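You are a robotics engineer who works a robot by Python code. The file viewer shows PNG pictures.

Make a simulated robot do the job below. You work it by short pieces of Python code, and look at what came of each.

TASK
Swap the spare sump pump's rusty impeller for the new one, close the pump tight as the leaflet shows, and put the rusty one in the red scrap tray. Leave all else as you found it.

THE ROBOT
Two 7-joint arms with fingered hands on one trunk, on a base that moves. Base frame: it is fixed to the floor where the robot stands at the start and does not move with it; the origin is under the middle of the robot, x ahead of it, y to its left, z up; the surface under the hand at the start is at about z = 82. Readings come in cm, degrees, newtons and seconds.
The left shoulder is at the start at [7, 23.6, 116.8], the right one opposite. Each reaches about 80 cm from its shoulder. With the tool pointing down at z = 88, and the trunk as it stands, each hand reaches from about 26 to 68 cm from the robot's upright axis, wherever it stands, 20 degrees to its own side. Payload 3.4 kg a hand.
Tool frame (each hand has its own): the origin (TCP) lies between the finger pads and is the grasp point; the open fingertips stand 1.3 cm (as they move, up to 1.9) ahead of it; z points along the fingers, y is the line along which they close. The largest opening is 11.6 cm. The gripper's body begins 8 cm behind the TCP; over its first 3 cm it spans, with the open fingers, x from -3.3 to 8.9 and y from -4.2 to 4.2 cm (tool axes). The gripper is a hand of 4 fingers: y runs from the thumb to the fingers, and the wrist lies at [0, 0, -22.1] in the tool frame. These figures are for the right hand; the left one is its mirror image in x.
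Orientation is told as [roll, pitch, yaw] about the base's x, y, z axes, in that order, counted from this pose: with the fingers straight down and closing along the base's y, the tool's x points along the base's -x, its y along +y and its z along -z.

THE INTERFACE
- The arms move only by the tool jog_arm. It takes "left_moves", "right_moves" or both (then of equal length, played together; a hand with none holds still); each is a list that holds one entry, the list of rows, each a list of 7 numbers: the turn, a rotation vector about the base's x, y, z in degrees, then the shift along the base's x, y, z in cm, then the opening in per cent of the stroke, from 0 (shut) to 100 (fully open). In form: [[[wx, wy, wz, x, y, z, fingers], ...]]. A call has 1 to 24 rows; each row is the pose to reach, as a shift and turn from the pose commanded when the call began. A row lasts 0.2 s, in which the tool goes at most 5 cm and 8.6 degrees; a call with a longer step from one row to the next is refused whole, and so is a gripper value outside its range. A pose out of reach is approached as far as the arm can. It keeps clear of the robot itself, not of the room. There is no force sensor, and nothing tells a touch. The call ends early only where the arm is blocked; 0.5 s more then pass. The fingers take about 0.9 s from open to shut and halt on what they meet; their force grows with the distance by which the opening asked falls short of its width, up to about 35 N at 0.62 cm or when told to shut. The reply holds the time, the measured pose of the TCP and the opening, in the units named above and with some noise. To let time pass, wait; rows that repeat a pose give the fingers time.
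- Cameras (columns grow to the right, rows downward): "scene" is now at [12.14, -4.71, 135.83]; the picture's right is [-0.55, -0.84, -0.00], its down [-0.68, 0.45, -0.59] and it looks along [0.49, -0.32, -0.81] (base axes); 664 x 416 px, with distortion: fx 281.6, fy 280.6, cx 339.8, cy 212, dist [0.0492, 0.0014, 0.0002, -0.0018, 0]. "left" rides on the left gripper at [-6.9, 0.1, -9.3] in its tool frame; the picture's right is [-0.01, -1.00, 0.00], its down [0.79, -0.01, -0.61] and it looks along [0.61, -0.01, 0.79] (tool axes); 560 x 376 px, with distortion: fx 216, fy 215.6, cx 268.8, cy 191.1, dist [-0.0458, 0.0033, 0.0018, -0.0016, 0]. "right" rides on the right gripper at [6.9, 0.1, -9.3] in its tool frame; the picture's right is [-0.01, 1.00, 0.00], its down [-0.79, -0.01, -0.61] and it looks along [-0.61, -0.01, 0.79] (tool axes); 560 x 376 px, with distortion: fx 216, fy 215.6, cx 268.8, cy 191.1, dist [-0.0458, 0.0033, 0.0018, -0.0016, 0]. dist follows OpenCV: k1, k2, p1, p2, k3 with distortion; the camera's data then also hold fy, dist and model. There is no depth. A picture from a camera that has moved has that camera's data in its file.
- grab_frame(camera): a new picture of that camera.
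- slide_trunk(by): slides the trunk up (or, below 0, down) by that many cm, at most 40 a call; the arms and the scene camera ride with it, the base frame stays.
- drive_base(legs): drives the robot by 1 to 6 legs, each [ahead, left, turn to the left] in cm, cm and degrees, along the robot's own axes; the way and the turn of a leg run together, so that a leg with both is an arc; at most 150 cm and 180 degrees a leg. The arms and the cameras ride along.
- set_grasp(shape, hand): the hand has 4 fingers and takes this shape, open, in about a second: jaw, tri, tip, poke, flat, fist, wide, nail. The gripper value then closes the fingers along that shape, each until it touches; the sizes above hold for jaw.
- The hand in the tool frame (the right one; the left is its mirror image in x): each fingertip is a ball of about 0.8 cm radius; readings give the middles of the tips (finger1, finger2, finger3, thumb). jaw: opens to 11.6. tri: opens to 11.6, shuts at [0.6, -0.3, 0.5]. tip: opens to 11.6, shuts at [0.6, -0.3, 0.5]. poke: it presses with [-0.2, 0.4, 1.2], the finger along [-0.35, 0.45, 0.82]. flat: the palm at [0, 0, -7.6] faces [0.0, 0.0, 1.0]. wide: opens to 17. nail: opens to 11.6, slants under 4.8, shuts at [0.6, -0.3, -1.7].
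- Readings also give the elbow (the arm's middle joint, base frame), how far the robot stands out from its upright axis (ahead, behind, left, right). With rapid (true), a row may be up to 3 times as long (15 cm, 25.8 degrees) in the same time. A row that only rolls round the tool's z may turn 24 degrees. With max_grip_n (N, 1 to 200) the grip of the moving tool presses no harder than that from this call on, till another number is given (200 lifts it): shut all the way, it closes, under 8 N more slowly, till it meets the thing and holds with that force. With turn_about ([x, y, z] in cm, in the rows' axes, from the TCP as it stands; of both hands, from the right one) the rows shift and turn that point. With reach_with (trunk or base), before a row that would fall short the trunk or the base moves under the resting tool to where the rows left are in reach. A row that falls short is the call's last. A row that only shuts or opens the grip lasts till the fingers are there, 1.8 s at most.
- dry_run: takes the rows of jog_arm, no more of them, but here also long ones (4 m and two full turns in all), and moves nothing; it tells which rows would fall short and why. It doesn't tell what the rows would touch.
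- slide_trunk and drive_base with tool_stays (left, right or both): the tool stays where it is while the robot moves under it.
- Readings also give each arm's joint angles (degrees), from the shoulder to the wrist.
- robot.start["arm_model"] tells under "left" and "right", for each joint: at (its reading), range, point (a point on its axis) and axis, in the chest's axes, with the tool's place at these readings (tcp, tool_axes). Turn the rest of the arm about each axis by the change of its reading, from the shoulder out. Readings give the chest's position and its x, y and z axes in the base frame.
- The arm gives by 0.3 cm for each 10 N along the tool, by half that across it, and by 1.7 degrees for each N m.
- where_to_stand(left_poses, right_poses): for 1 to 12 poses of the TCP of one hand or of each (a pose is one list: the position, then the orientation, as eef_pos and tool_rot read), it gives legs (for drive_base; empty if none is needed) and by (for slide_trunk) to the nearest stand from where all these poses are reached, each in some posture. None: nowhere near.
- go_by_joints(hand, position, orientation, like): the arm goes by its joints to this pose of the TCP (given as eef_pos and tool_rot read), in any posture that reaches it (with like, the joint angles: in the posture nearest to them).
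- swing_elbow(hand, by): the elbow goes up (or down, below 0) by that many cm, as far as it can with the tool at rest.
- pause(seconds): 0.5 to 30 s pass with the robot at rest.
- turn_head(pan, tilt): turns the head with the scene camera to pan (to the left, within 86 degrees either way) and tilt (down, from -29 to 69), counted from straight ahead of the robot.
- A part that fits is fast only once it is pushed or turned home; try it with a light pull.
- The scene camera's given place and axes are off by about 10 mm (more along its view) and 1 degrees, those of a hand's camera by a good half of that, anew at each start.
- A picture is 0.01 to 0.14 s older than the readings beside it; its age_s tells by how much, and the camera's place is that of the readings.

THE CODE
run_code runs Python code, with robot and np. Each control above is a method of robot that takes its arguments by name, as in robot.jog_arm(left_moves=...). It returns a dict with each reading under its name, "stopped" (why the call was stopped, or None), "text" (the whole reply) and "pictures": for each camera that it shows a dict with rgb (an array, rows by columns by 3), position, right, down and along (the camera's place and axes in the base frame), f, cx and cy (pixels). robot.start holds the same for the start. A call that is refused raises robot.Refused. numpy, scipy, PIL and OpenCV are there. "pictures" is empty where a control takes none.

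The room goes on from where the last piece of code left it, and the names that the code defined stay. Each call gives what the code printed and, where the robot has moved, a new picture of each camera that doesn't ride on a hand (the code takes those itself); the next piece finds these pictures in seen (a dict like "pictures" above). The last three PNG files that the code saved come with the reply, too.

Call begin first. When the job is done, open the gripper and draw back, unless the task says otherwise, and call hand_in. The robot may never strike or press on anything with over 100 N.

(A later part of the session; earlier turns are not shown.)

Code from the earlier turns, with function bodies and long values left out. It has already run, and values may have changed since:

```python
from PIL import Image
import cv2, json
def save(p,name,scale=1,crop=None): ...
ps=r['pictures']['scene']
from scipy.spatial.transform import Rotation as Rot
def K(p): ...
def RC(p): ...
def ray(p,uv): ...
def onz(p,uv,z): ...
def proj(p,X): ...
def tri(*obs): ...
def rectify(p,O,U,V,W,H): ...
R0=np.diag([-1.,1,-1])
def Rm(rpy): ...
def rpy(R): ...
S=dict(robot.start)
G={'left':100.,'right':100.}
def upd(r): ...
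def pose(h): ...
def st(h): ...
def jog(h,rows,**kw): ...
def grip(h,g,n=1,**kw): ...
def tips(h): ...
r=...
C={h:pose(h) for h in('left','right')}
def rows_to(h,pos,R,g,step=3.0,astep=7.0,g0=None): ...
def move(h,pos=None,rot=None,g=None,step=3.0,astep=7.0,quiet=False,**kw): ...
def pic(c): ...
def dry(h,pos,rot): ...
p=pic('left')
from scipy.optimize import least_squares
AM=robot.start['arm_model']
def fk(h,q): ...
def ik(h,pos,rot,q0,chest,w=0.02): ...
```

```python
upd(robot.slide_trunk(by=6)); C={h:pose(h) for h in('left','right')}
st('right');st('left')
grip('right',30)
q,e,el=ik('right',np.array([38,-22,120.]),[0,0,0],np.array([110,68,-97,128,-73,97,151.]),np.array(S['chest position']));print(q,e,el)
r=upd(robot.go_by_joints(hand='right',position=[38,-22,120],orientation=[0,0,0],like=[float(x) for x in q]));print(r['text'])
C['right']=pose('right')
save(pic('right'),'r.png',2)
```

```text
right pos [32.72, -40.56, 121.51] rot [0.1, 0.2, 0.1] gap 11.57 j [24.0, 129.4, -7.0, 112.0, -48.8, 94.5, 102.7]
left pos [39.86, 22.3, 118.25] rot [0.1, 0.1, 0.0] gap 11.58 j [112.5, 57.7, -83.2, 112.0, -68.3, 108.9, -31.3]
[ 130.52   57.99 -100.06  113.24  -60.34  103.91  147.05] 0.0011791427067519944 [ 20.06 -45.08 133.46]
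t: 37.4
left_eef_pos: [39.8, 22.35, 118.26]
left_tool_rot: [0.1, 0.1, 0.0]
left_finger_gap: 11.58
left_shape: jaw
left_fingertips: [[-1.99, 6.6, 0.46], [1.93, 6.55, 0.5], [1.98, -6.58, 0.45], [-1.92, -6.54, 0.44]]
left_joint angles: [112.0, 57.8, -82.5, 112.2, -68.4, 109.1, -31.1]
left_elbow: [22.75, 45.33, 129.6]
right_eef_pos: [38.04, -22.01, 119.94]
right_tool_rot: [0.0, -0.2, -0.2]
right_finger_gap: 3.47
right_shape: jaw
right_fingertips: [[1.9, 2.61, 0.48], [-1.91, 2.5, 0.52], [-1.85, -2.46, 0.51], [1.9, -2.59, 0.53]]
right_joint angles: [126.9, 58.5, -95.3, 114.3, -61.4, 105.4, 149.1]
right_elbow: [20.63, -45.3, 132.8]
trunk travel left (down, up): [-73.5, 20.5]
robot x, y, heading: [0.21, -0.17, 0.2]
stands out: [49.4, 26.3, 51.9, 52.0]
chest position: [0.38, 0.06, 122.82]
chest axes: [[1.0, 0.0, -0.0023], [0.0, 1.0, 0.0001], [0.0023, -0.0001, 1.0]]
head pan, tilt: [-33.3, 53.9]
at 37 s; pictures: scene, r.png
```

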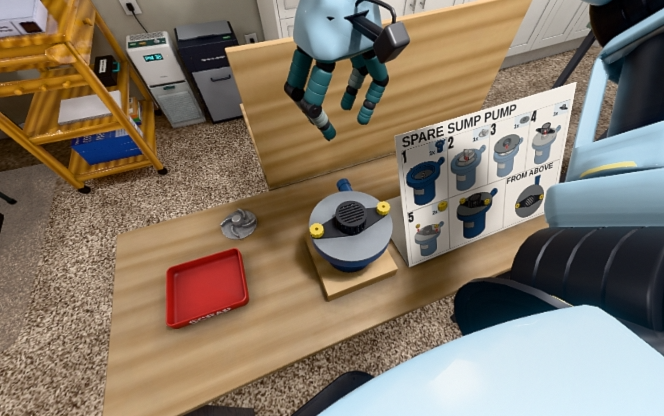

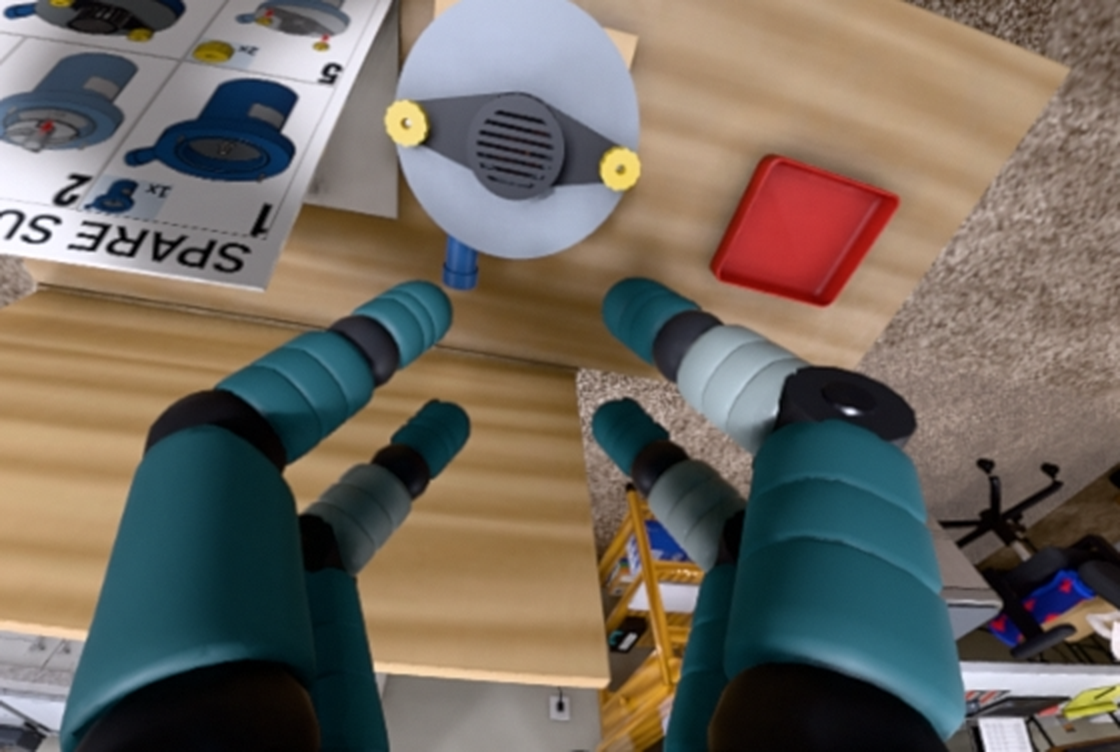

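```python
cal=[]
C['right']=(np.array([38,-22,120.]),Rm([0,0,0]))
def shot(h='right',n=1):
    upd(robot.pause(seconds=0.5))
    return pic(h)
move('right',[37,-22.5,111],[0,0,0],g=100)
for yaw in [0,60,120,180,240,300]:
    move('right',[36,-22.5,110],[0,0,yaw],astep=20 if yaw else 7); cal.append(shot())
for yaw in [270,180,90,0]:
    move('right',[36,-22.5,105],None); move('right',None,[0,0,yaw],astep=20); cal.append(shot())
def sheet(ims,name,cols,scale=1):
    ims=[np.asarray(i['rgb'] if isinstance(i,dict) else i) for i in ims]
    h,w=ims[0].shape[:2];rows=-(-len(ims)//cols)
    out=np.zeros((rows*h,cols*w,3),np.uint8)
    for k,i in enumerate(ims): out[k//cols*h:k//cols*h+h,k%cols*w:k%cols*w+w]=i
    im=Image.fromarray(out)
    if scale!=1: im=im.resize((int(im.width*scale),int(im.height*scale)),Image.LANCZOS)
    im.save(name)
sheet(cal[:6],'a.png',3);sheet(cal[6:],'b.png',2,1.4)
```

```text
right pos [36.76, -22.39, 110.93] rot [0.0, -0.2, -0.2] gap 11.59 j [120.2, 65.3, -101.7, 126.4, -70.9, 95.3, 150.9]
right pos [35.92, -22.26, 109.89] rot [0.0, -0.3, -0.2] gap 11.59 j [119.4, 66.6, -102.2, 129.1, -72.1, 94.3, 152.1]
right pos [35.9, -22.48, 110.08] rot [0.2, 0.0, 60.1] gap 11.59 j [116.8, 67.0, -99.1, 128.7, -71.9, 95.6, 91.7]
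right pos [36.08, -22.45, 109.99] rot [0.3, -0.1, 119.9] gap 11.59 j [114.0, 66.8, -96.1, 128.2, -72.6, 96.9, 32.0]
right pos [36.05, -22.59, 109.96] rot [-0.3, -0.2, -179.8] gap 11.59 j [109.4, 67.6, -91.8, 128.7, -73.9, 97.8, -28.0]
right pos [35.95, -22.53, 109.86] rot [0.0, 0.0, -120.0] gap 11.59 j [107.2, 67.5, -89.4, 128.9, -74.4, 98.6, -87.4]
right pos [36.03, -22.56, 110.05] rot [0.0, 0.0, -59.8] gap 11.59 j [105.2, 67.4, -86.6, 128.7, -74.5, 99.7, -147.3]
right pos [35.97, -22.47, 104.86] rot [-0.1, 0.1, -59.9] gap 11.59 j [99.7, 69.0, -91.7, 131.5, -82.6, 93.2, -147.3]
right pos [35.94, -22.54, 105.1] rot [-0.2, 0.0, -89.9] gap 11.59 j [99.0, 68.9, -90.8, 131.5, -82.4, 93.6, -117.4]
right pos [35.95, -22.54, 105.1] rot [-0.3, 0.0, -89.7] gap 11.59 j [99.0, 68.9, -90.8, 131.5, -82.4, 93.6, -117.5]
right pos [35.92, -22.54, 105.08] rot [0.0, -0.2, -180.0] gap 11.59 j [104.5, 68.8, -95.8, 131.4, -80.9, 92.4, -27.5]
right pos [35.97, -22.55, 105.05] rot [0.0, -0.3, -179.9] gap 11.59 j [104.4, 68.7, -95.8, 131.3, -81.0, 92.4, -27.6]
right pos [35.98, -22.54, 105.08] rot [0.1, -0.3, 89.9] gap 11.59 j [105.1, 68.9, -96.4, 131.4, -80.9, 92.0, 62.5]
right pos [35.78, -22.57, 105.04] rot [0.1, -0.3, 90.0] gap 11.59 j [105.0, 68.9, -96.5, 131.5, -80.9, 92.0, 62.4]
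right pos [35.95, -22.47, 104.97] rot [0.0, -0.1, 0.0] gap 11.59 j [105.9, 68.7, -98.7, 131.7, -81.7, 90.7, 152.6]
at 59 s; pictures: scene, a.png, b.png
```

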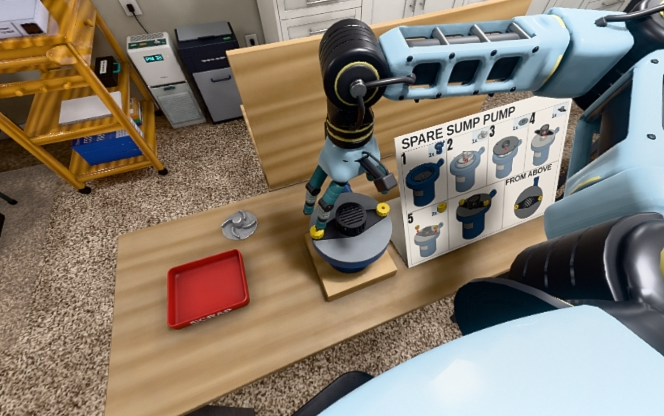

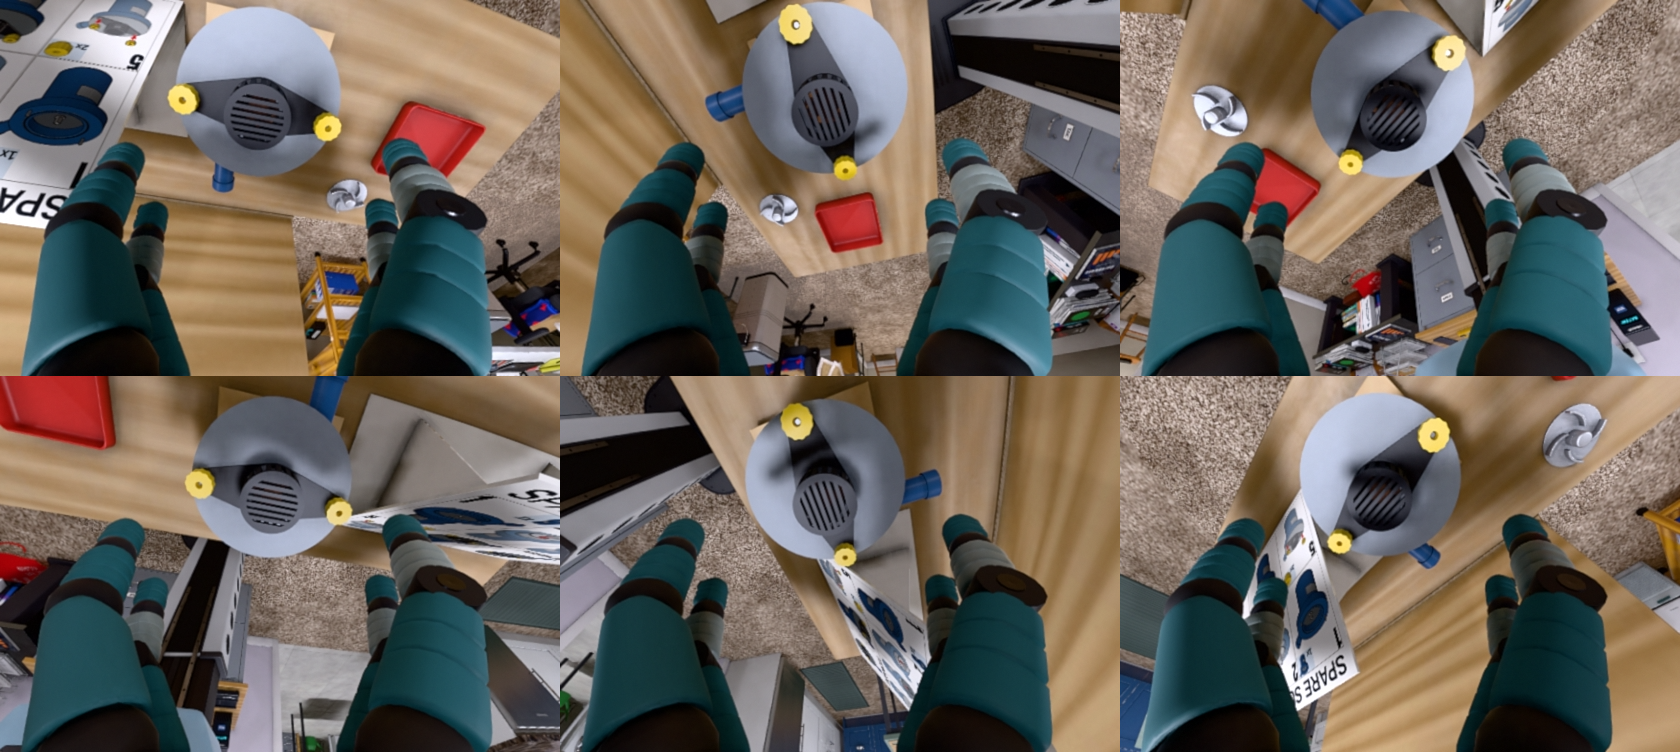

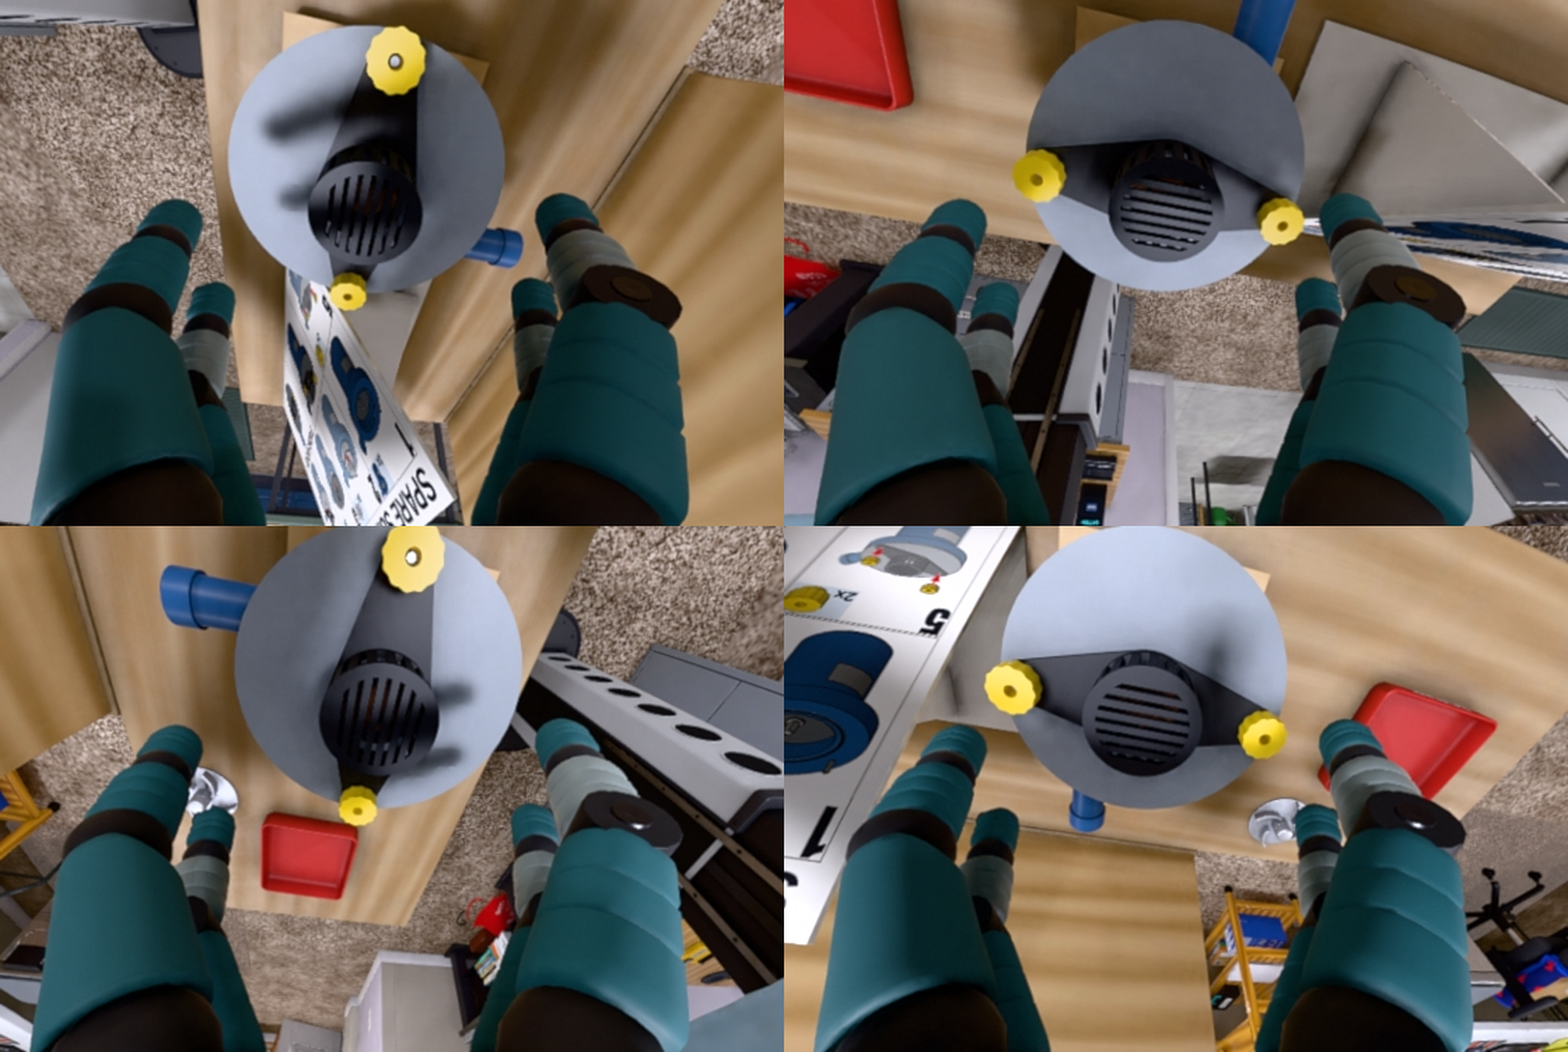

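```python
from scipy import ndimage as ndi
def crop(p,uv,r,s):
    M=np.array([[1/s,0,uv[0]-r+0.5/s],[0,1/s,uv[1]-r+0.5/s]])
    return cv2.warpAffine(np.asarray(p['rgb']),M,(int(2*r*s),int(2*r*s)),flags=cv2.INTER_CUBIC|cv2.WARP_INVERSE_MAP),M
def nuthole(p,X,r=28,s=5):
    uv=proj(p,X)[0]
    im,M=crop(p,uv,r,s);f=im.astype(float)
    yel=(f[...,0]-f[...,2]>50)&(f[...,1]-f[...,2]>50)&(f[...,1]>0.82*f[...,0])
    lab,n=ndi.label(yel); k=np.argmax(ndi.sum(yel,lab,range(1,n+1)))+1; blob=ndi.binary_fill_holes(lab==k)
    inner=ndi.distance_transform_edt(blob); core=inner>0.45*inner.max()
    top=np.median(f[core],0)
    d=np.linalg.norm(f-top,axis=2)
    th=0.4*np.percentile(d[core],93)
    hole=(d>th)&(inner>0.35*inner.max()); lab,n=ndi.label(hole);k=np.argmax(ndi.sum(hole,lab,range(1,n+1)))+1
    pts=np.argwhere(lab==k)[:,::-1].astype(np.int32);hull=cv2.convexHull(pts);m=cv2.moments(hull);c=np.array([m['m10']/m['m00'],m['m01']/m['m00']])
    im=im.copy();cv2.polylines(im,[hull],True,(255,0,0),1)
    return M@np.r_[c,1],im
NL=np.array([37.2,-16.2,98.5]);NR=np.array([34.5,-29.8,98.5])
obs=[];ims=[]
for i,p in enumerate(cal):
    for j,X in enumerate([NL,NR]):
        uv,im=nuthole(p,X);obs.append((i,j,uv));ims.append(im)
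sheet(ims,'a.png',5)
for p in cal[:3]:
    print(p['tR'].T@(p['position']-p['tp']), Rot.from_matrix(RC(p)@p['tR']).as_rotvec(degrees=True))
print(tri(*[(cal[i],uv) for i,j,uv in obs if j==0]));print(tri(*[(cal[i],uv) for i,j,uv in obs if j==1]))
```

```text
[ 6.73  0.05 -9.41] [ 29.04  29.32 -87.07]
[ 6.75  0.05 -9.16] [ 29.05  29.51 -87.09]
[ 6.96  0.04 -9.36] [ 29.14  29.47 -87.17]
(array([ 37.03, -16.38,  99.07]), [0.18, 0.33, 0.34, 0.37, 0.34, 0.33, 0.33, 0.13, 0.09, 0.18])
(array([ 34.12, -29.91,  98.64]), [0.32, 0.35, 0.23, 0.25, 0.33, 0.43, 0.79, 0.08, 0.17, 0.44])
at 59 s; pictures: a.png
```

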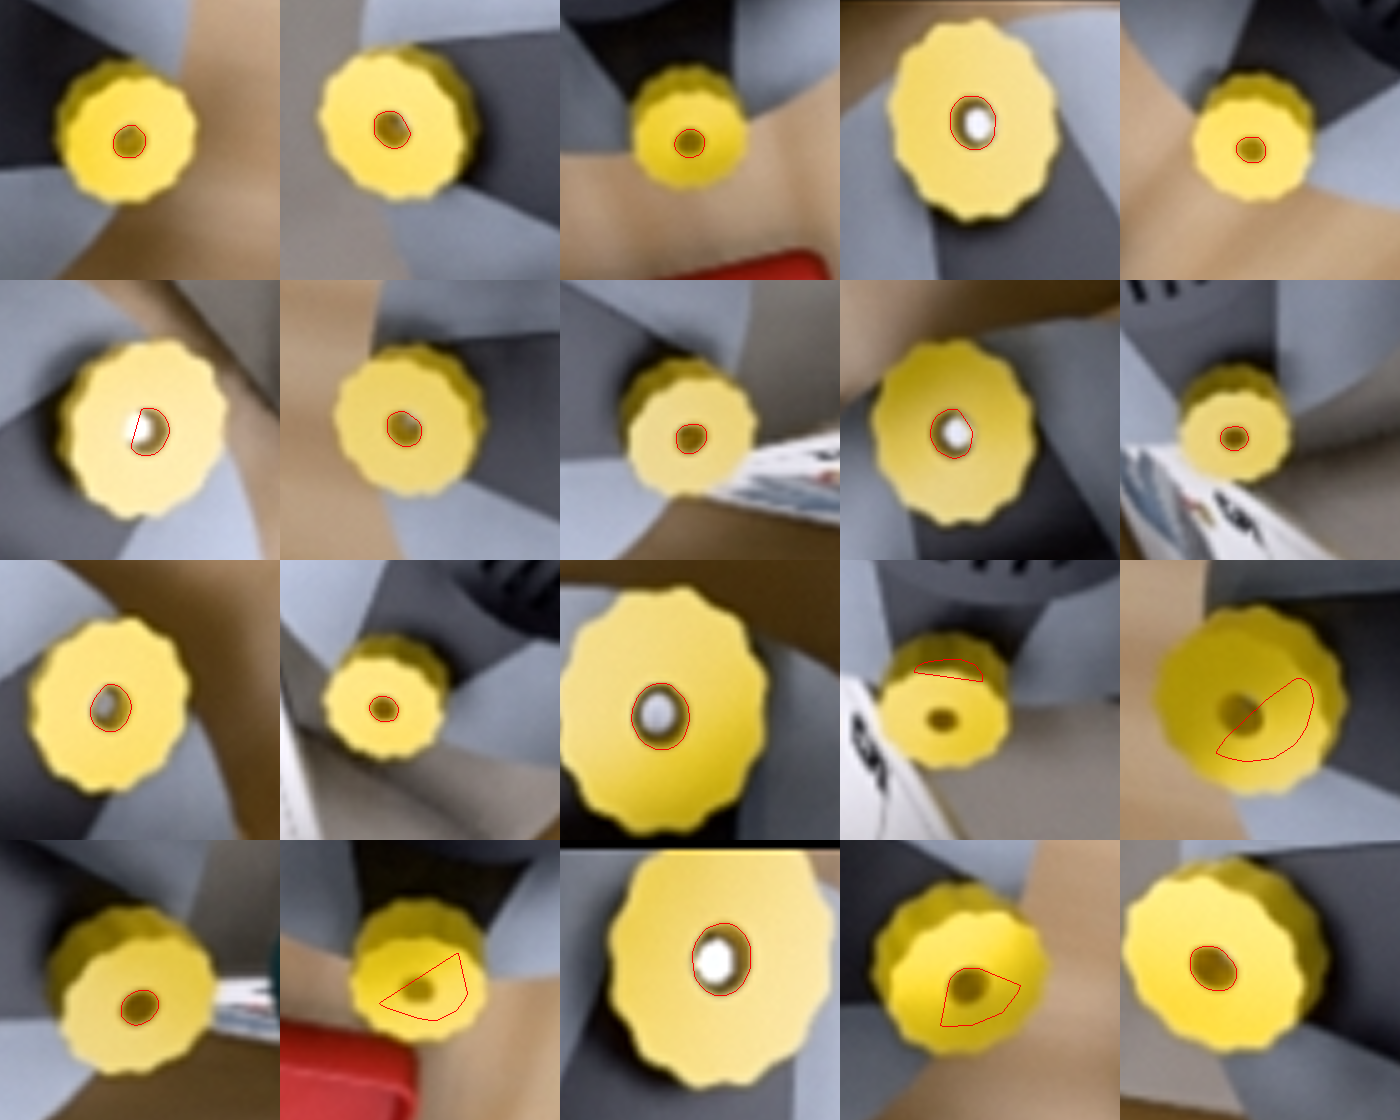

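```python
fix={5:(145,151),13:(102,159),14:(120,154),16:(138,149),18:(126,145)}
for k,c in fix.items():
    i,j,_=obs[k];_,M=crop(cal[i],proj(cal[i],[NL,NR][j])[0],28,5);obs[k]=(i,j,M@np.r_[c,1])
for k in range(4):
    r=upd(robot.pause(seconds=0.5));p=pic('right');print(p['position'],p['right']*100,p['along']*100,r['right_eef_pos'],r['right_tool_rot'])
def corr(p,x):
    q=dict(p);R=RC(p);q['position']=np.array(p['position'])+R.T@x[:3]
    R2=Rot.from_rotvec(x[3:6],degrees=True).as_matrix()@R;q['right'],q['down'],q['along']=R2;return q
def f(x):
    P=x[6:].reshape(-1,3);out=[]
    for i,j,uv in obs: out+=list(proj(corr(cal[i],x),P[j])[0]-uv)
    return np.r_[out,x[:3]/0.6*0.5,x[3:6]/0.6*0.5]
s=least_squares(f,np.r_[np.zeros(6),NL,NR]);print(s.x,np.std(s.fun));print(s.fun[:40].reshape(-1,2).T)
cov=np.linalg.inv(s.jac.T@s.jac)*np.var(s.fun);print(np.sqrt(np.diag(cov)))
```

```text
[ 29.1  -22.4  114.39] [  0.82 100.     0.01] [ 60.85  -0.49 -79.35] [35.95, -22.46, 104.98] [0.1, -0.2, 0.1]
[ 29.1  -22.4  114.39] [  0.82 100.     0.02] [ 60.86  -0.49 -79.35] [35.95, -22.47, 104.98] [0.1, -0.2, 0.1]
[ 29.1  -22.4  114.39] [  0.81 100.     0.01] [ 60.86  -0.48 -79.35] [35.95, -22.46, 104.98] [0.1, -0.2, 0.1]
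[ 29.1  -22.4  114.39] [  0.82 100.     0.02] [ 60.86  -0.48 -79.35] [35.95, -22.46, 104.98] [0.1, -0.2, 0.1]
[  0.13   0.24   0.05  -0.44  -0.34  -0.36  37.05 -16.4   99.17  34.14 -29.83  99.15] 0.7459407167805884
[[-1.26 -1.2   0.21  0.03  0.16  0.5   0.48  0.1   0.86  0.4   0.54  0.31  1.56  0.8   0.49 -1.11 -1.19 -1.8  -0.23  0.41]
 [-0.43 -0.6  -0.05 -0.89 -0.05 -0.71  1.34  1.11  0.34  0.5  -0.71 -0.21 -1.15  0.28  1.17  0.42  0.35  1.06 -0.73 -0.67]]
[0.13 0.56 0.71 0.28 0.57 0.72 0.1  0.1  0.92 0.12 0.11 0.92]
at 61 s; pictures: scene
```

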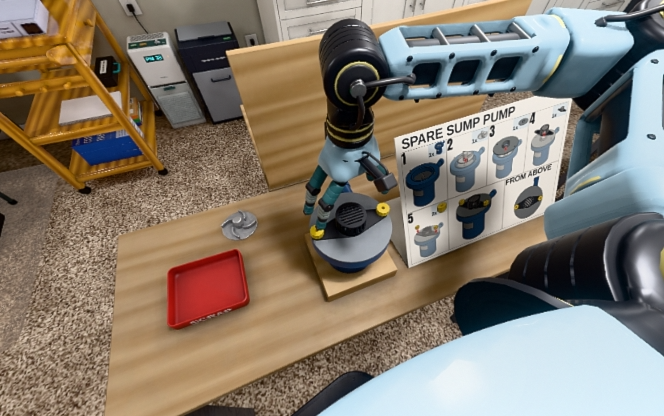

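```python
move('right',[36,-22.5,109],[0,0,0],quiet=True)
n0=len(cal)
for rot in [[25,0,0],[-25,0,0],[0,-25,0],[0,22,0]]:
    if move('right',[36,-22.5,109],rot): cal.append(shot())
move('right',[36,-22.5,109],[0,0,0],quiet=True)
move('right',[36,-22.5,109],[0,0,90],astep=20,quiet=True)
move('right',[36,-22.5,109],[0,0,175],astep=20,quiet=True)
for rv in [[25,0,0],[-25,0,0],[0,-25,0],[0,18,0]]:
    R=Rot.from_rotvec(rv,degrees=True).as_matrix()@Rm([0,0,175])
    if move('right',[36,-22.5,109],R): cal.append(shot())
move('right',[36,-22.5,109],[0,0,175])
NL=s.x[6:9];NR=s.x[9:12]
ims=[];new=[]
for i in range(n0,len(cal)):
    for j,X in enumerate([NL,NR]):
        try: uv,im=nuthole(cal[i],X)
        except Exception as e: uv,im=None,crop(cal[i],proj(cal[i],X)[0],28,5)[0]
        new.append((i,j,uv));ims.append(im)
sheet(ims,'a.png',4)
```

```text
right pos [35.89, -22.4, 109.04] rot [25.0, -0.2, -0.1] gap 11.59 j [103.5, 85.0, -92.1, 128.5, -64.2, 80.5, 133.8]
right pos [36.01, -22.46, 109.01] rot [-25.0, -0.2, 0.0] gap 11.59 j [118.5, 46.9, -107.4, 126.9, -78.6, 106.1, 165.5]
t: 67.7
left_eef_pos: [39.8, 22.31, 118.09]
left_tool_rot: [0.0, 0.1, 0.0]
left_finger_gap: 11.58
left_shape: jaw
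left_fingertips: [[-1.99, 6.6, 0.46], [1.93, 6.55, 0.5], [1.98, -6.58, 0.45], [-1.92, -6.54, 0.44]]
left_joint angles: [111.7, 58.1, -83.3, 112.8, -68.8, 108.2, -31.2]
left_elbow: [22.65, 45.2, 129.89]
right_eef_pos: [36.17, -22.42, 108.96]
right_tool_rot: [-7.2, -17.7, 1.0]
right_finger_gap: 11.59
right_shape: jaw
right_fingertips: [[1.94, 6.58, 0.49], [-1.96, 6.59, 0.48], [-1.86, -6.55, 0.48], [1.91, -6.66, 0.5]]
right_joint angles: [124.2, 68.7, -107.9, 144.0, -90.5, 90.4, 163.4]
right_elbow: [17.65, -48.21, 129.86]
right hand out of reach, approached as far as the arm can: row 5 (row 5: joint 4 at its end (1 is at the shoulder); short by 0.2 cm and 4.0 degrees)
right joints allow a turn about the tool's z of: [0.0, -330.0]
trunk travel left (down, up): [-74.0, 20.0]
robot x, y, heading: [0.21, -0.17, 0.2]
stands out: [49.4, 26.3, 52.0, 54.4]
chest position: [0.14, 0.04, 123.41]
chest axes: [[1.0, 0.0, -0.0023], [0.0, 1.0, 0.0], [0.0023, 0.0, 1.0]]
head pan, tilt: [-33.3, 53.9]
right pos [36.03, -22.54, 109.18] rot [0.2, 21.7, 0.5] gap 11.59 j [114.3, 56.5, -107.0, 111.1, -59.2, 101.6, 143.5]
right pos [35.91, -22.57, 109.01] rot [-25.0, -2.3, 175.5] gap 11.59 j [105.2, 85.0, -93.9, 128.3, -63.9, 80.5, -41.4]
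right pos [36.15, -22.6, 109.14] rot [24.8, 2.1, 175.4] gap 11.59 j [117.8, 47.4, -106.3, 126.6, -78.7, 106.9, -10.1]
t: 80.8
left_eef_pos: [39.78, 22.36, 118.27]
left_tool_rot: [0.0, 0.1, 0.0]
left_finger_gap: 11.58
left_shape: jaw
left_fingertips: [[-1.99, 6.6, 0.46], [1.93, 6.55, 0.5], [1.98, -6.58, 0.45], [-1.92, -6.54, 0.44]]
left_joint angles: [111.7, 58.1, -83.3, 112.8, -68.8, 108.2, -31.2]
left_elbow: [22.54, 45.44, 129.82]
right_eef_pos: [36.17, -22.49, 109.15]
right_tool_rot: [5.5, 18.2, 176.0]
right_finger_gap: 11.59
right_shape: jaw
right_fingertips: [[1.94, 6.58, 0.49], [-1.96, 6.59, 0.48], [-1.86, -6.55, 0.48], [1.91, -6.66, 0.5]]
right_joint angles: [123.4, 69.1, -106.5, 144.1, -90.3, 90.9, -11.9]
right_elbow: [17.56, -48.03, 129.72]
right hand out of reach, approached as far as the arm can: row 5 (row 5: joint 4 at its end (1 is at the shoulder); short by 0.1 cm and 4.0 degrees)
right joints allow a turn about the tool's z of: [180.0, -160.0]
trunk travel left (down, up): [-74.0, 20.0]
robot x, y, heading: [0.21, -0.17, 0.2]
stands out: [49.4, 26.3, 52.0, 54.4]
chest position: [0.37, 0.02, 123.41]
chest axes: [[1.0, 0.0, -0.0023], [0.0, 1.0, -0.0001], [0.0023, 0.0001, 1.0]]
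head pan, tilt: [-33.3, 53.9]
right pos [35.85, -22.59, 109.08] rot [1.8, -17.8, 174.9] gap 11.59 j [115.7, 58.4, -107.2, 114.8, -61.6, 99.5, -29.8]
right pos [35.89, -22.56, 109.05] rot [0.4, 0.2, 175.1] gap 11.59 j [119.1, 67.3, -104.9, 130.3, -74.3, 92.3, -23.4]
at 84 s; pictures: scene, a.png
```

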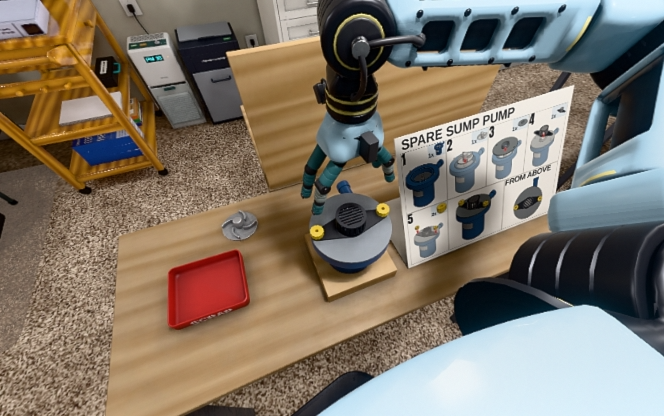

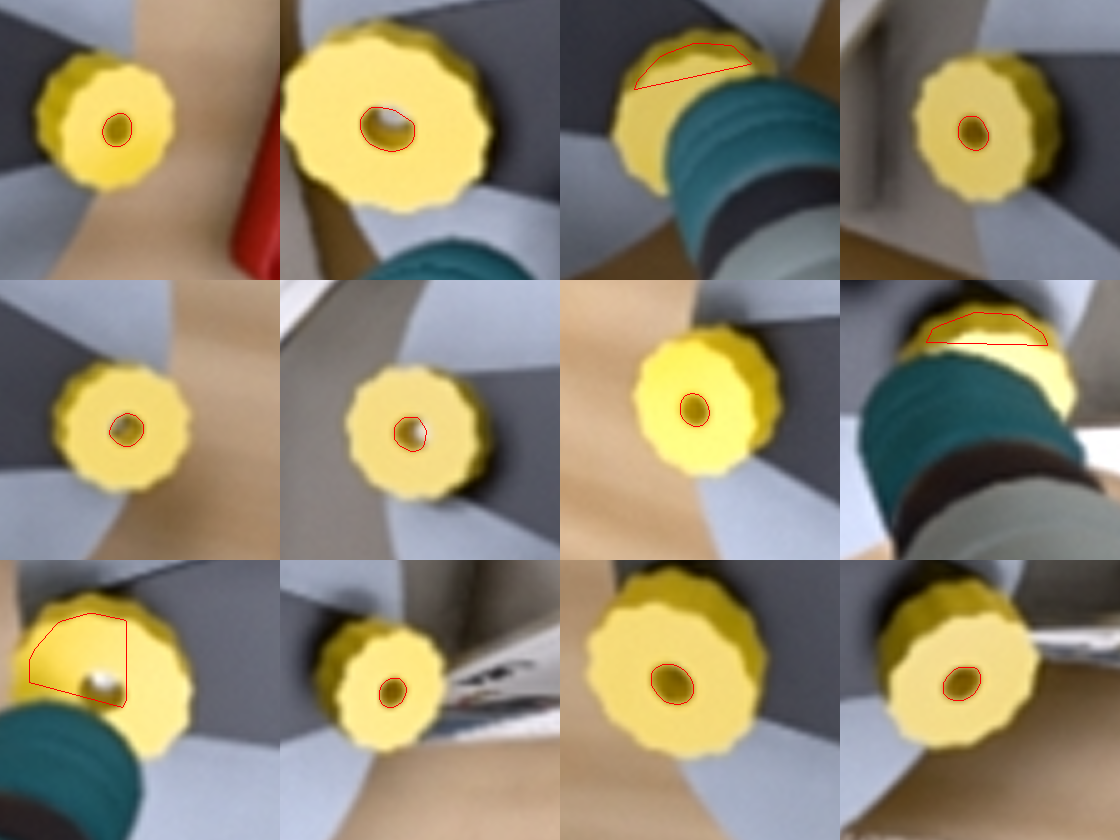

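```python
obs+= [o for k,o in enumerate(new) if k not in(2,7,8)]
camT=np.mean([p['tR'].T@(p['position']-p['tp']) for p in cal],0)
camR=Rot.from_matrix([RC(p)@p['tR'] for p in cal]).mean().as_matrix()
print(camT,np.std([p['tR'].T@(p['position']-p['tp']) for p in cal],0),np.std([(Rot.from_matrix(RC(p)@p['tR']@camR.T)).as_rotvec(degrees=True) for p in cal],0))
def blend(p,w,wr):
    q=dict(p);R1=RC(p);R2=camR@p['tR'].T
    R=Rot.from_rotvec(wr*Rot.from_matrix(R2@R1.T).as_rotvec()).as_matrix()@R1
    q['position']=(1-w)*np.array(p['position'])+w*(p['tp']+p['tR']@camT);q['right'],q['down'],q['along']=R;return q
for w,wr in [(0,0),(1,1),(.5,.5),(0,1),(1,0),(.5,0)]:
    cc=[blend(p,w,wr) for p in cal]
    def f(x):
        P=x[6:].reshape(-1,3);out=[]
        for i,j,uv in obs: out+=list(proj(corr(cc[i],x),P[j])[0]-uv)
        return np.r_[out,x[:3]/0.4*0.7,x[3:6]/0.4*0.7]
    s=least_squares(f,np.r_[np.zeros(6),NL,NR]);print(w,wr,s.x,np.std(s.fun))
cov=np.linalg.inv(s.jac.T@s.jac)*np.var(s.fun);print(np.sqrt(np.diag(cov)))
```

```text
[ 6.88  0.04 -9.3 ] [0.11 0.05 0.08] [0.09 0.06 0.07]
0 0 [  0.19  -0.12   0.41  -0.31  -0.2   -0.27  37.06 -16.36  98.61  34.13 -29.85  98.57] 0.7884343238462409
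1 1 [  0.28  -0.14   0.52  -0.06  -0.02  -0.04  36.99 -16.43  98.87  34.15 -29.68  98.84] 0.49090435506021124
0.5 0.5 [  0.23  -0.13   0.5   -0.2   -0.11  -0.16  37.02 -16.41  98.77  34.15 -29.74  98.73] 0.5200361777529329
0 1 [  0.2   -0.19   0.47  -0.13  -0.21  -0.16  37.05 -16.38  98.64  34.17 -29.81  98.59] 0.7597561491310618
1 0 [  0.28  -0.07   0.46  -0.24  -0.01  -0.15  37.   -16.41  98.83  34.12 -29.73  98.82] 0.5946429303100632
0.5 0 [  0.23  -0.09   0.47  -0.29  -0.11  -0.22  37.03 -16.41  98.75  34.13 -29.77  98.72] 0.5731967197453971
[0.06 0.06 0.11 0.16 0.17 0.17 0.02 0.06 0.11 0.03 0.07 0.11]
at 84 s; pictures: none, as the robot has not moved
```

```python
cc=[blend(p,.8,.9) for p in cal]
s=least_squares(f,np.r_[np.zeros(6),NL,NR]);print(s.x,np.std(s.fun))
XR=s.x[:6].copy();NL=s.x[6:9].copy();NR=s.x[9:12].copy();PC=(NL+NR)/2
print(PC,np.linalg.norm(NL-NR),np.degrees(np.arctan2(*(NL-NR)[[1,0]])))
def cp(p): return corr(blend(p,.8,.9),XR)
cc=[cp(p) for p in cal]
def look(h='right'):
    upd(robot.pause(seconds=0.5));p=pic(h)
    return cp(p) if h=='right' else p
def circ(c,r,z=None,n=72,R=np.eye(3)):
    t=np.linspace(0,2*np.pi,n);c=np.array([c[0],c[1],c[2] if z is None else z])
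    return c+np.c_[r*np.cos(t),r*np.sin(t),0*t]@R.T
def view(p,ctr,r,s,curves=(),pts=()):
    uv=proj(p,ctr)[0] if len(ctr)==3 else np.array(ctr,float)
    im,M=crop(p,uv,r,s);im=im.copy()
    cols=[(255,0,0),(0,255,0),(255,0,255),(0,255,255),(255,128,0),(255,255,255)]
    for k,cv in enumerate(curves):
        q=(proj(p,cv)-M[:,2])*s
        for a in q: cv2.circle(im,(int(round(a[0])),int(round(a[1]))),1,cols[k%6],-1)
    for k,X in enumerate(pts):
        a=(proj(p,X)[0]-M[:,2])*s;cv2.drawMarker(im,(int(round(a[0])),int(round(a[1]))),cols[k%6],cv2.MARKER_CROSS,12,1)
    return im
def edgefit(ps_,c,r,z,free=(0,1,2,3),rng=4,iters=4,mask=None,sign=0):
    x=np.array([c[0],c[1],z,r],float);free=list(free)
    for it in range(iters):
        E=[]
        for p in ps_:
            g=cv2.GaussianBlur(np.asarray(p['rgb']).astype(np.float32),(0,0),0.6)
            a=proj(p,circ(x[:3],x[3],n=90));b=proj(p,circ(x[:3],x[3]+0.05,n=90));nn=(b-a)/np.linalg.norm(b-a,axis=1)[:,None]
            ts=np.linspace(-rng,rng,41)
            for k in range(89):
                if mask and not mask(p,circ(x[:3],x[3],n=90)[k]): continue
                q=a[k]+ts[:,None]*nn[k]
                if q.min()<2 or q[:,0].max()>g.shape[1]-3 or q[:,1].max()>g.shape[0]-3: continue
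                v=np.array([ndi.map_coordinates(g[...,ch],[q[:,1],q[:,0]],order=1) for ch in range(3)]).T
                gr=np.gradient(v,axis=0);d=np.linalg.norm(gr,axis=1) if not sign else sign*gr.sum(1)
                d=ndi.gaussian_filter1d(d,2);m=np.argmax(d)
                if 1<m<39 and d[m]>1.0*rng/4: E.append((p,ray(p,q[m])))
        O=np.array([e[1][0] for e in E]);D=np.array([e[1][1] for e in E])
        def ff(y):
            xx=x.copy();xx[free]=y;P=O+D*((xx[2]-O[:,2])/D[:,2])[:,None]
            return np.linalg.norm(P[:,:2]-xx[:2],axis=1)-xx[3]
        ss=least_squares(ff,x[free],loss='cauchy',f_scale=0.04);x[free]=ss.x;rng=max(2,rng*0.7)
    return x,len(E),float(np.median(abs(ss.fun)))
print('plate',edgefit(cc,PC,8,97.0,rng=7))
print('cage',edgefit(cc,PC,2.8,100.4,rng=5))
print('nutL',edgefit(cc,NL,1.25,NL[2],rng=3));print('nutR',edgefit(cc,NR,1.25,NR[2],rng=3))
p=cc[9];T=[p['tp']+p['tR']@t for t in tips('right')]
ims=[view(cc[i],[PC[0],PC[1],98],110,3.5,[circ(NL,1.25),circ(NR,1.25),circ(NL,1.25,97.4),circ(NR,1.25,97.4),circ(PC,8,97),circ(PC,2.8,100.4)]) for i in(9,6,10,11)]
sheet(ims,'a.png',2)
Image.fromarray(view(p,(270,190),190,3,[circ(t,0.8,R=RC(p).T) for t in T],T)).save('b.png')
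```

```text
[  0.26  -0.14   0.52  -0.1   -0.06  -0.08  37.   -16.43  98.84  34.15 -29.69  98.81] 0.45633995190914206
[ 35.58 -23.06  98.83] 13.566518199017892 77.88810570665655
plate (array([ 35.57, -23.04,  96.96,   7.98]), 1260, 0.037904678640041656)
cage (array([ 35.58, -23.04, 100.17,   2.91]), 1305, 0.03388193559031727)
nutL (array([ 36.99, -16.42,  98.84,   1.23]), 1364, 0.03930609464193946)
nutR (array([ 34.15, -29.69,  98.82,   1.23]), 1320, 0.038483829338822995)
at 84 s; pictures: a.png, b.png
```

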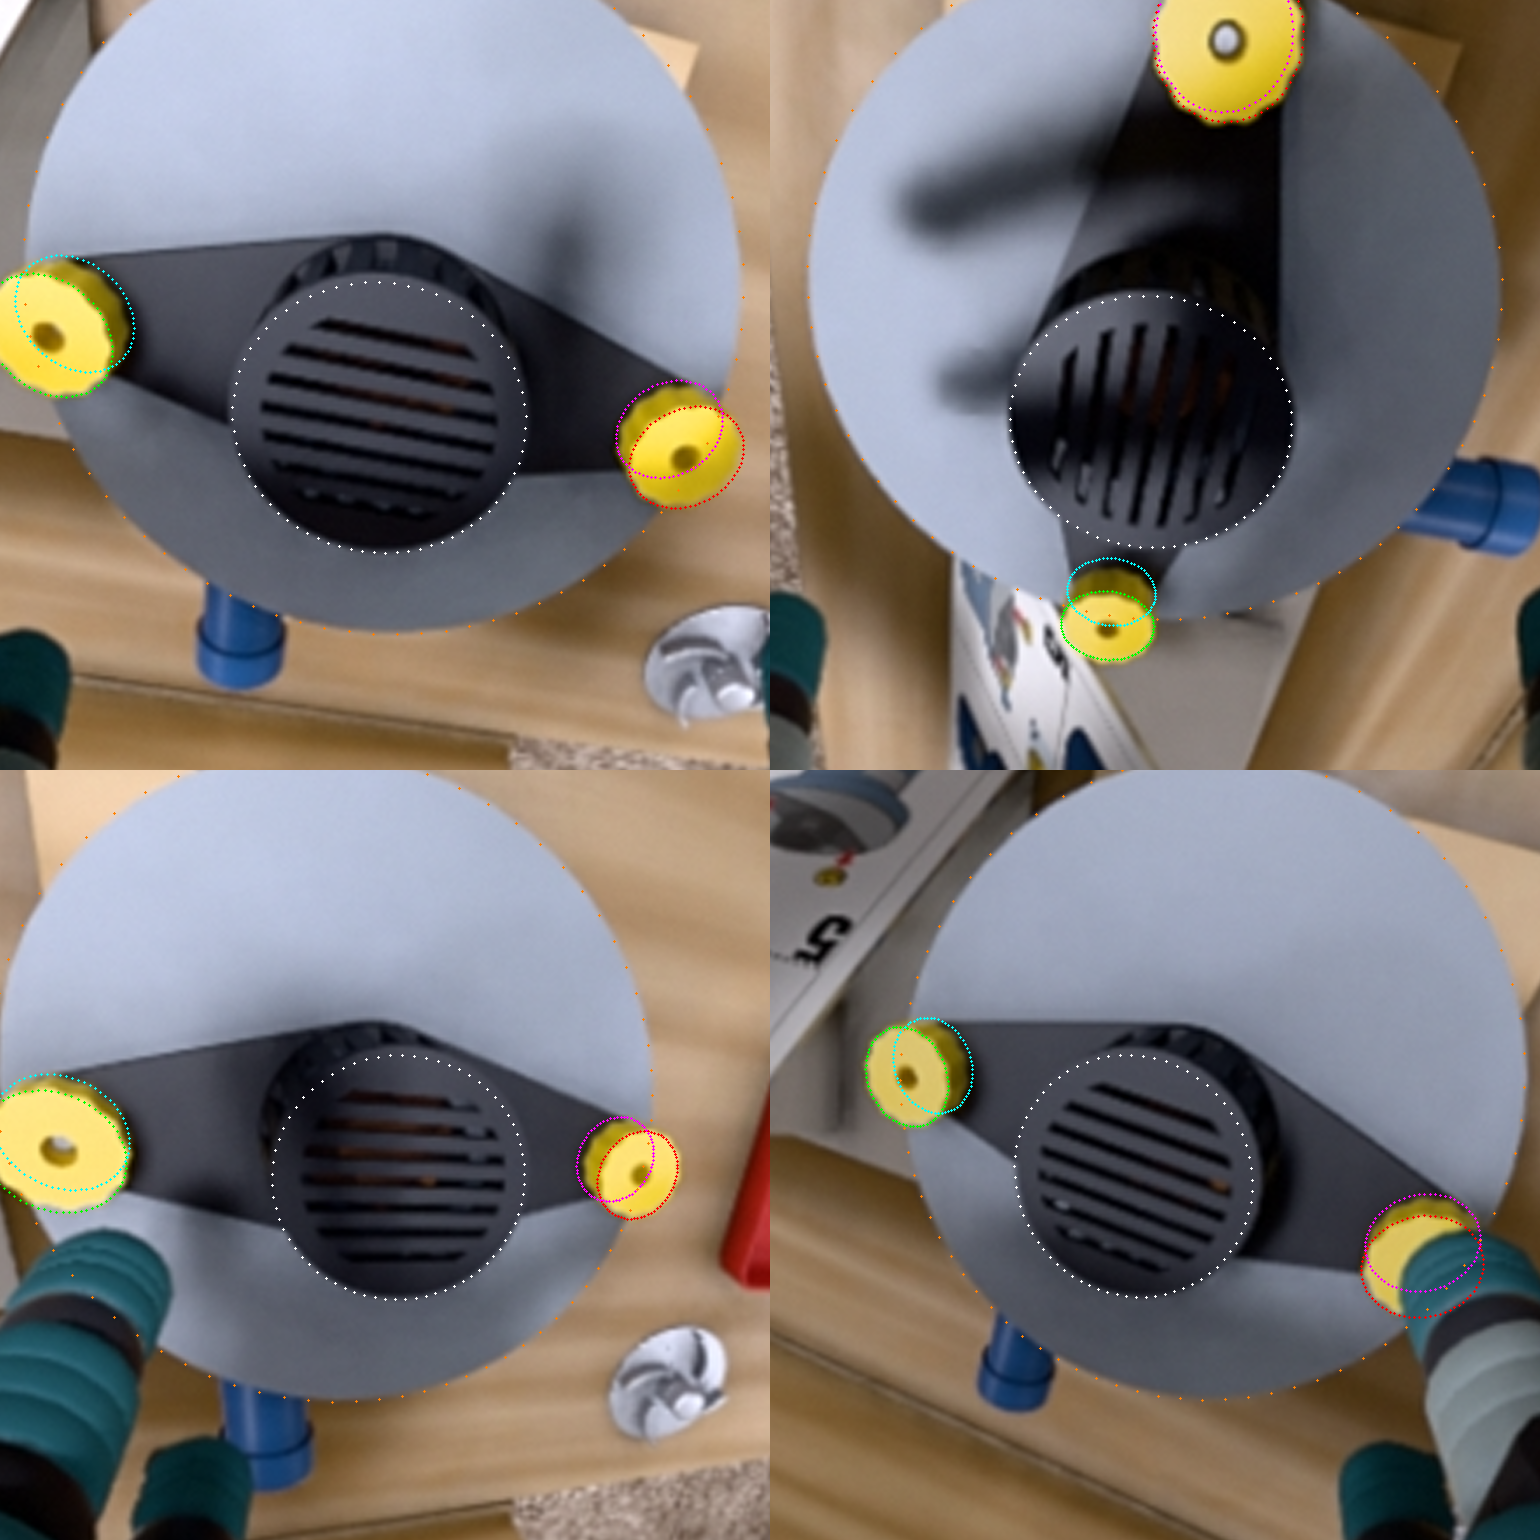

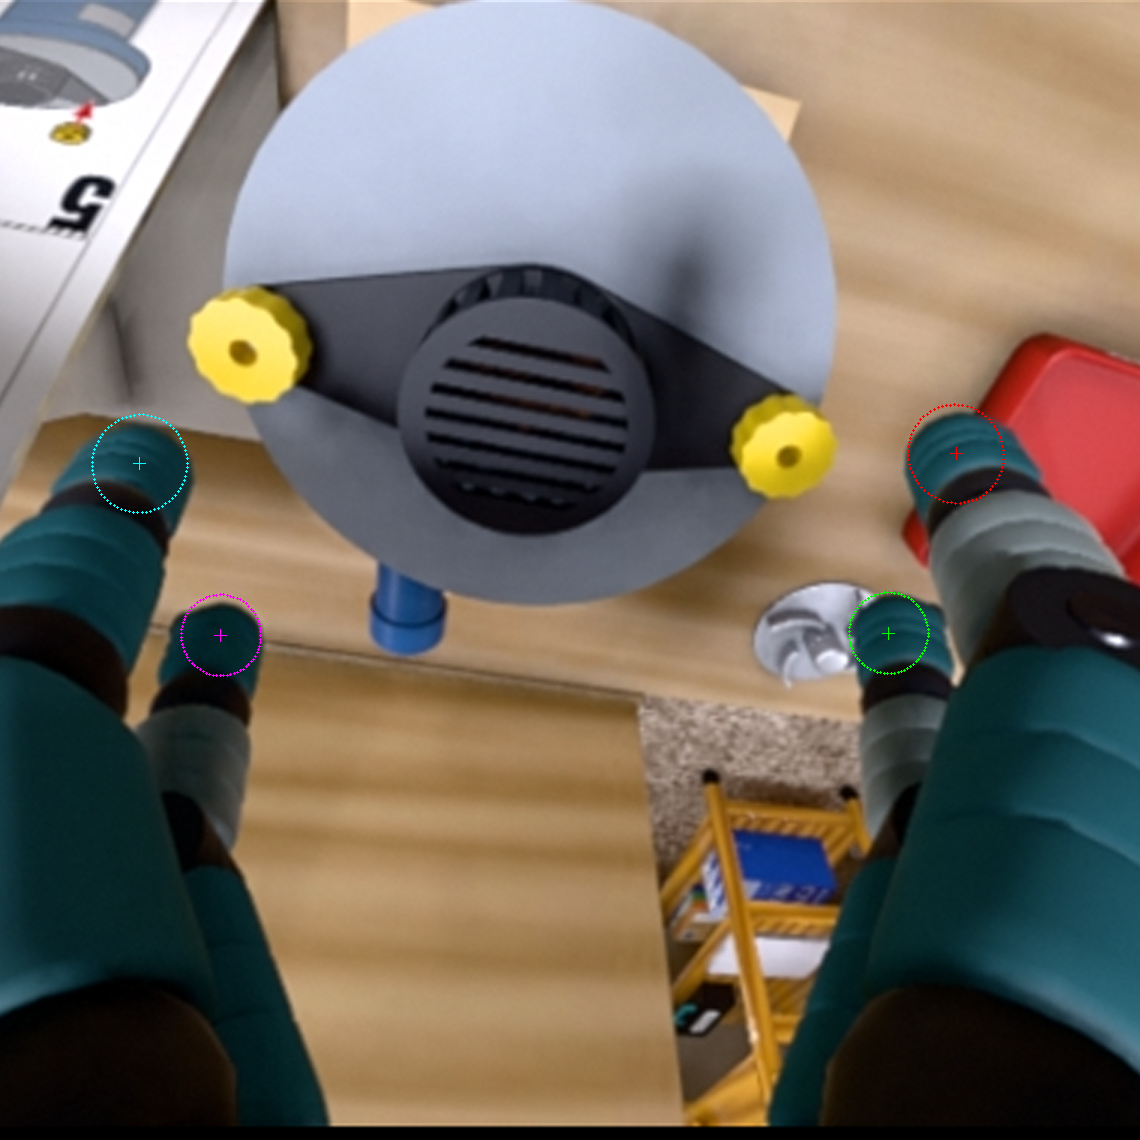

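```python
move('right',[38,-16,108],[0,0,90],astep=15,g=15)
C['left']=pose('left')
RL=Rot.from_euler('x',-40,degrees=True).as_matrix()@Rm([0,0,90])
print(rpy(RL),RL)
dry('left',[38,2,104],rpy(RL))
dry('left',[38,-4,99],rpy(RL))
```

```text
Traceback (most recent call last):
  File "code14", line 2, in <module>
    move('right',[38,-16,108],[0,0,90],astep=15,g=15)
    ~~~~^^^^^^^^^^^^^^^^^^^^^^^^^^^^^^^^^^^^^^^^^^^^^
  File "code5", line 16, in move
    r=jog(h,rows,**kw)
  File "code4", line 18, in jog
    r=upd(robot.jog_arm(**{h+'_moves':[rows]},**kw));
          ~~~~~~~~~~~~~^^^^^^^^^^^^^^^^^^^^^^^^^^^^
Refused: row 1 steps farther than a row can; nothing moved
at 84 s; pictures: scene
```

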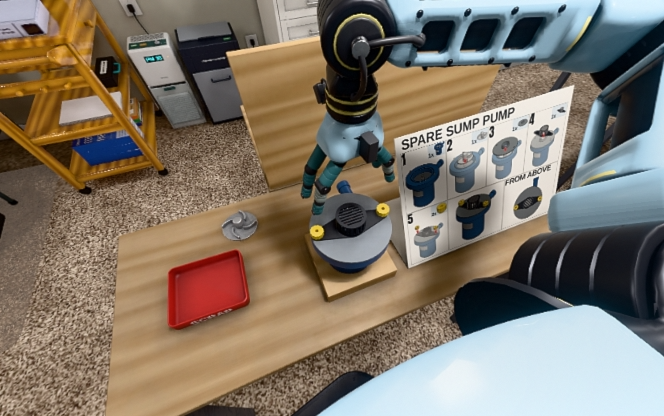

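```python
move('right',[38,-16,108],[0,0,90],g=15)
C['left']=pose('left')
RL=Rot.from_euler('x',-40,degrees=True).as_matrix()@Rm([0,0,90])
print(rpy(RL),RL)
dry('left',[38,2,104],rpy(RL))
dry('left',[38,-4,99],rpy(RL))
```

```text
right pos [37.9, -16.07, 107.81] rot [0.5, 0.2, 89.8] gap 1.83 j [123.2, 50.5, -111.9, 123.6, -70.0, 83.0, 67.9]
[-0. 40. 90.] [[-0.   -1.    0.  ]
 [-0.77  0.   -0.64]
 [ 0.64 -0.   -0.77]]
[38, 2, 104] [-0. 40. 90.] every row is in reach
left fingertips at the last pose, as now bent (base frame): [[31.5, 3.0, 102.4], [31.5, 0.1, 104.8], [44.7, 0.1, 104.8], [44.7, 3.0, 102.4]]
[38, -4, 99] [-0. 40. 90.] every row is in reach
left fingertips at the last pose, as now bent (base frame): [[31.5, -3.0, 97.4], [31.5, -5.9, 99.8], [44.7, -5.9, 99.8], [44.7, -3.0, 97.4]]
at 87 s; pictures: scene
```

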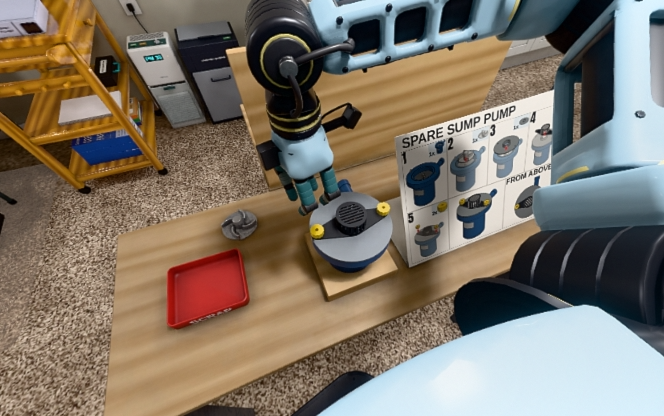

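```python
move('left',[38,12,110],RL)
move('left',[38,-4,105],RL)
pL=look('left');save(pL,'l.png',2.5)
pR=look();save(pR,'r.png',2);print(tips('right'))
```

```text
left pos [38.2, 11.89, 109.98] rot [0.1, 40.0, 89.9] gap 11.58 j [97.0, 72.7, -90.1, 126.5, -59.1, 62.4, 48.4]
left pos [38.31, -4.25, 104.81] rot [0.2, 39.8, 90.0] gap 11.58 j [96.1, 40.2, -98.3, 119.9, -78.2, 44.9, 74.5]
[[ 1.93  1.63  0.54]
 [-1.89  1.61  0.43]
 [-1.89 -1.75  0.4 ]
 [ 1.9  -1.77  0.49]]
at 94 s; pictures: scene, l.png, r.png
```

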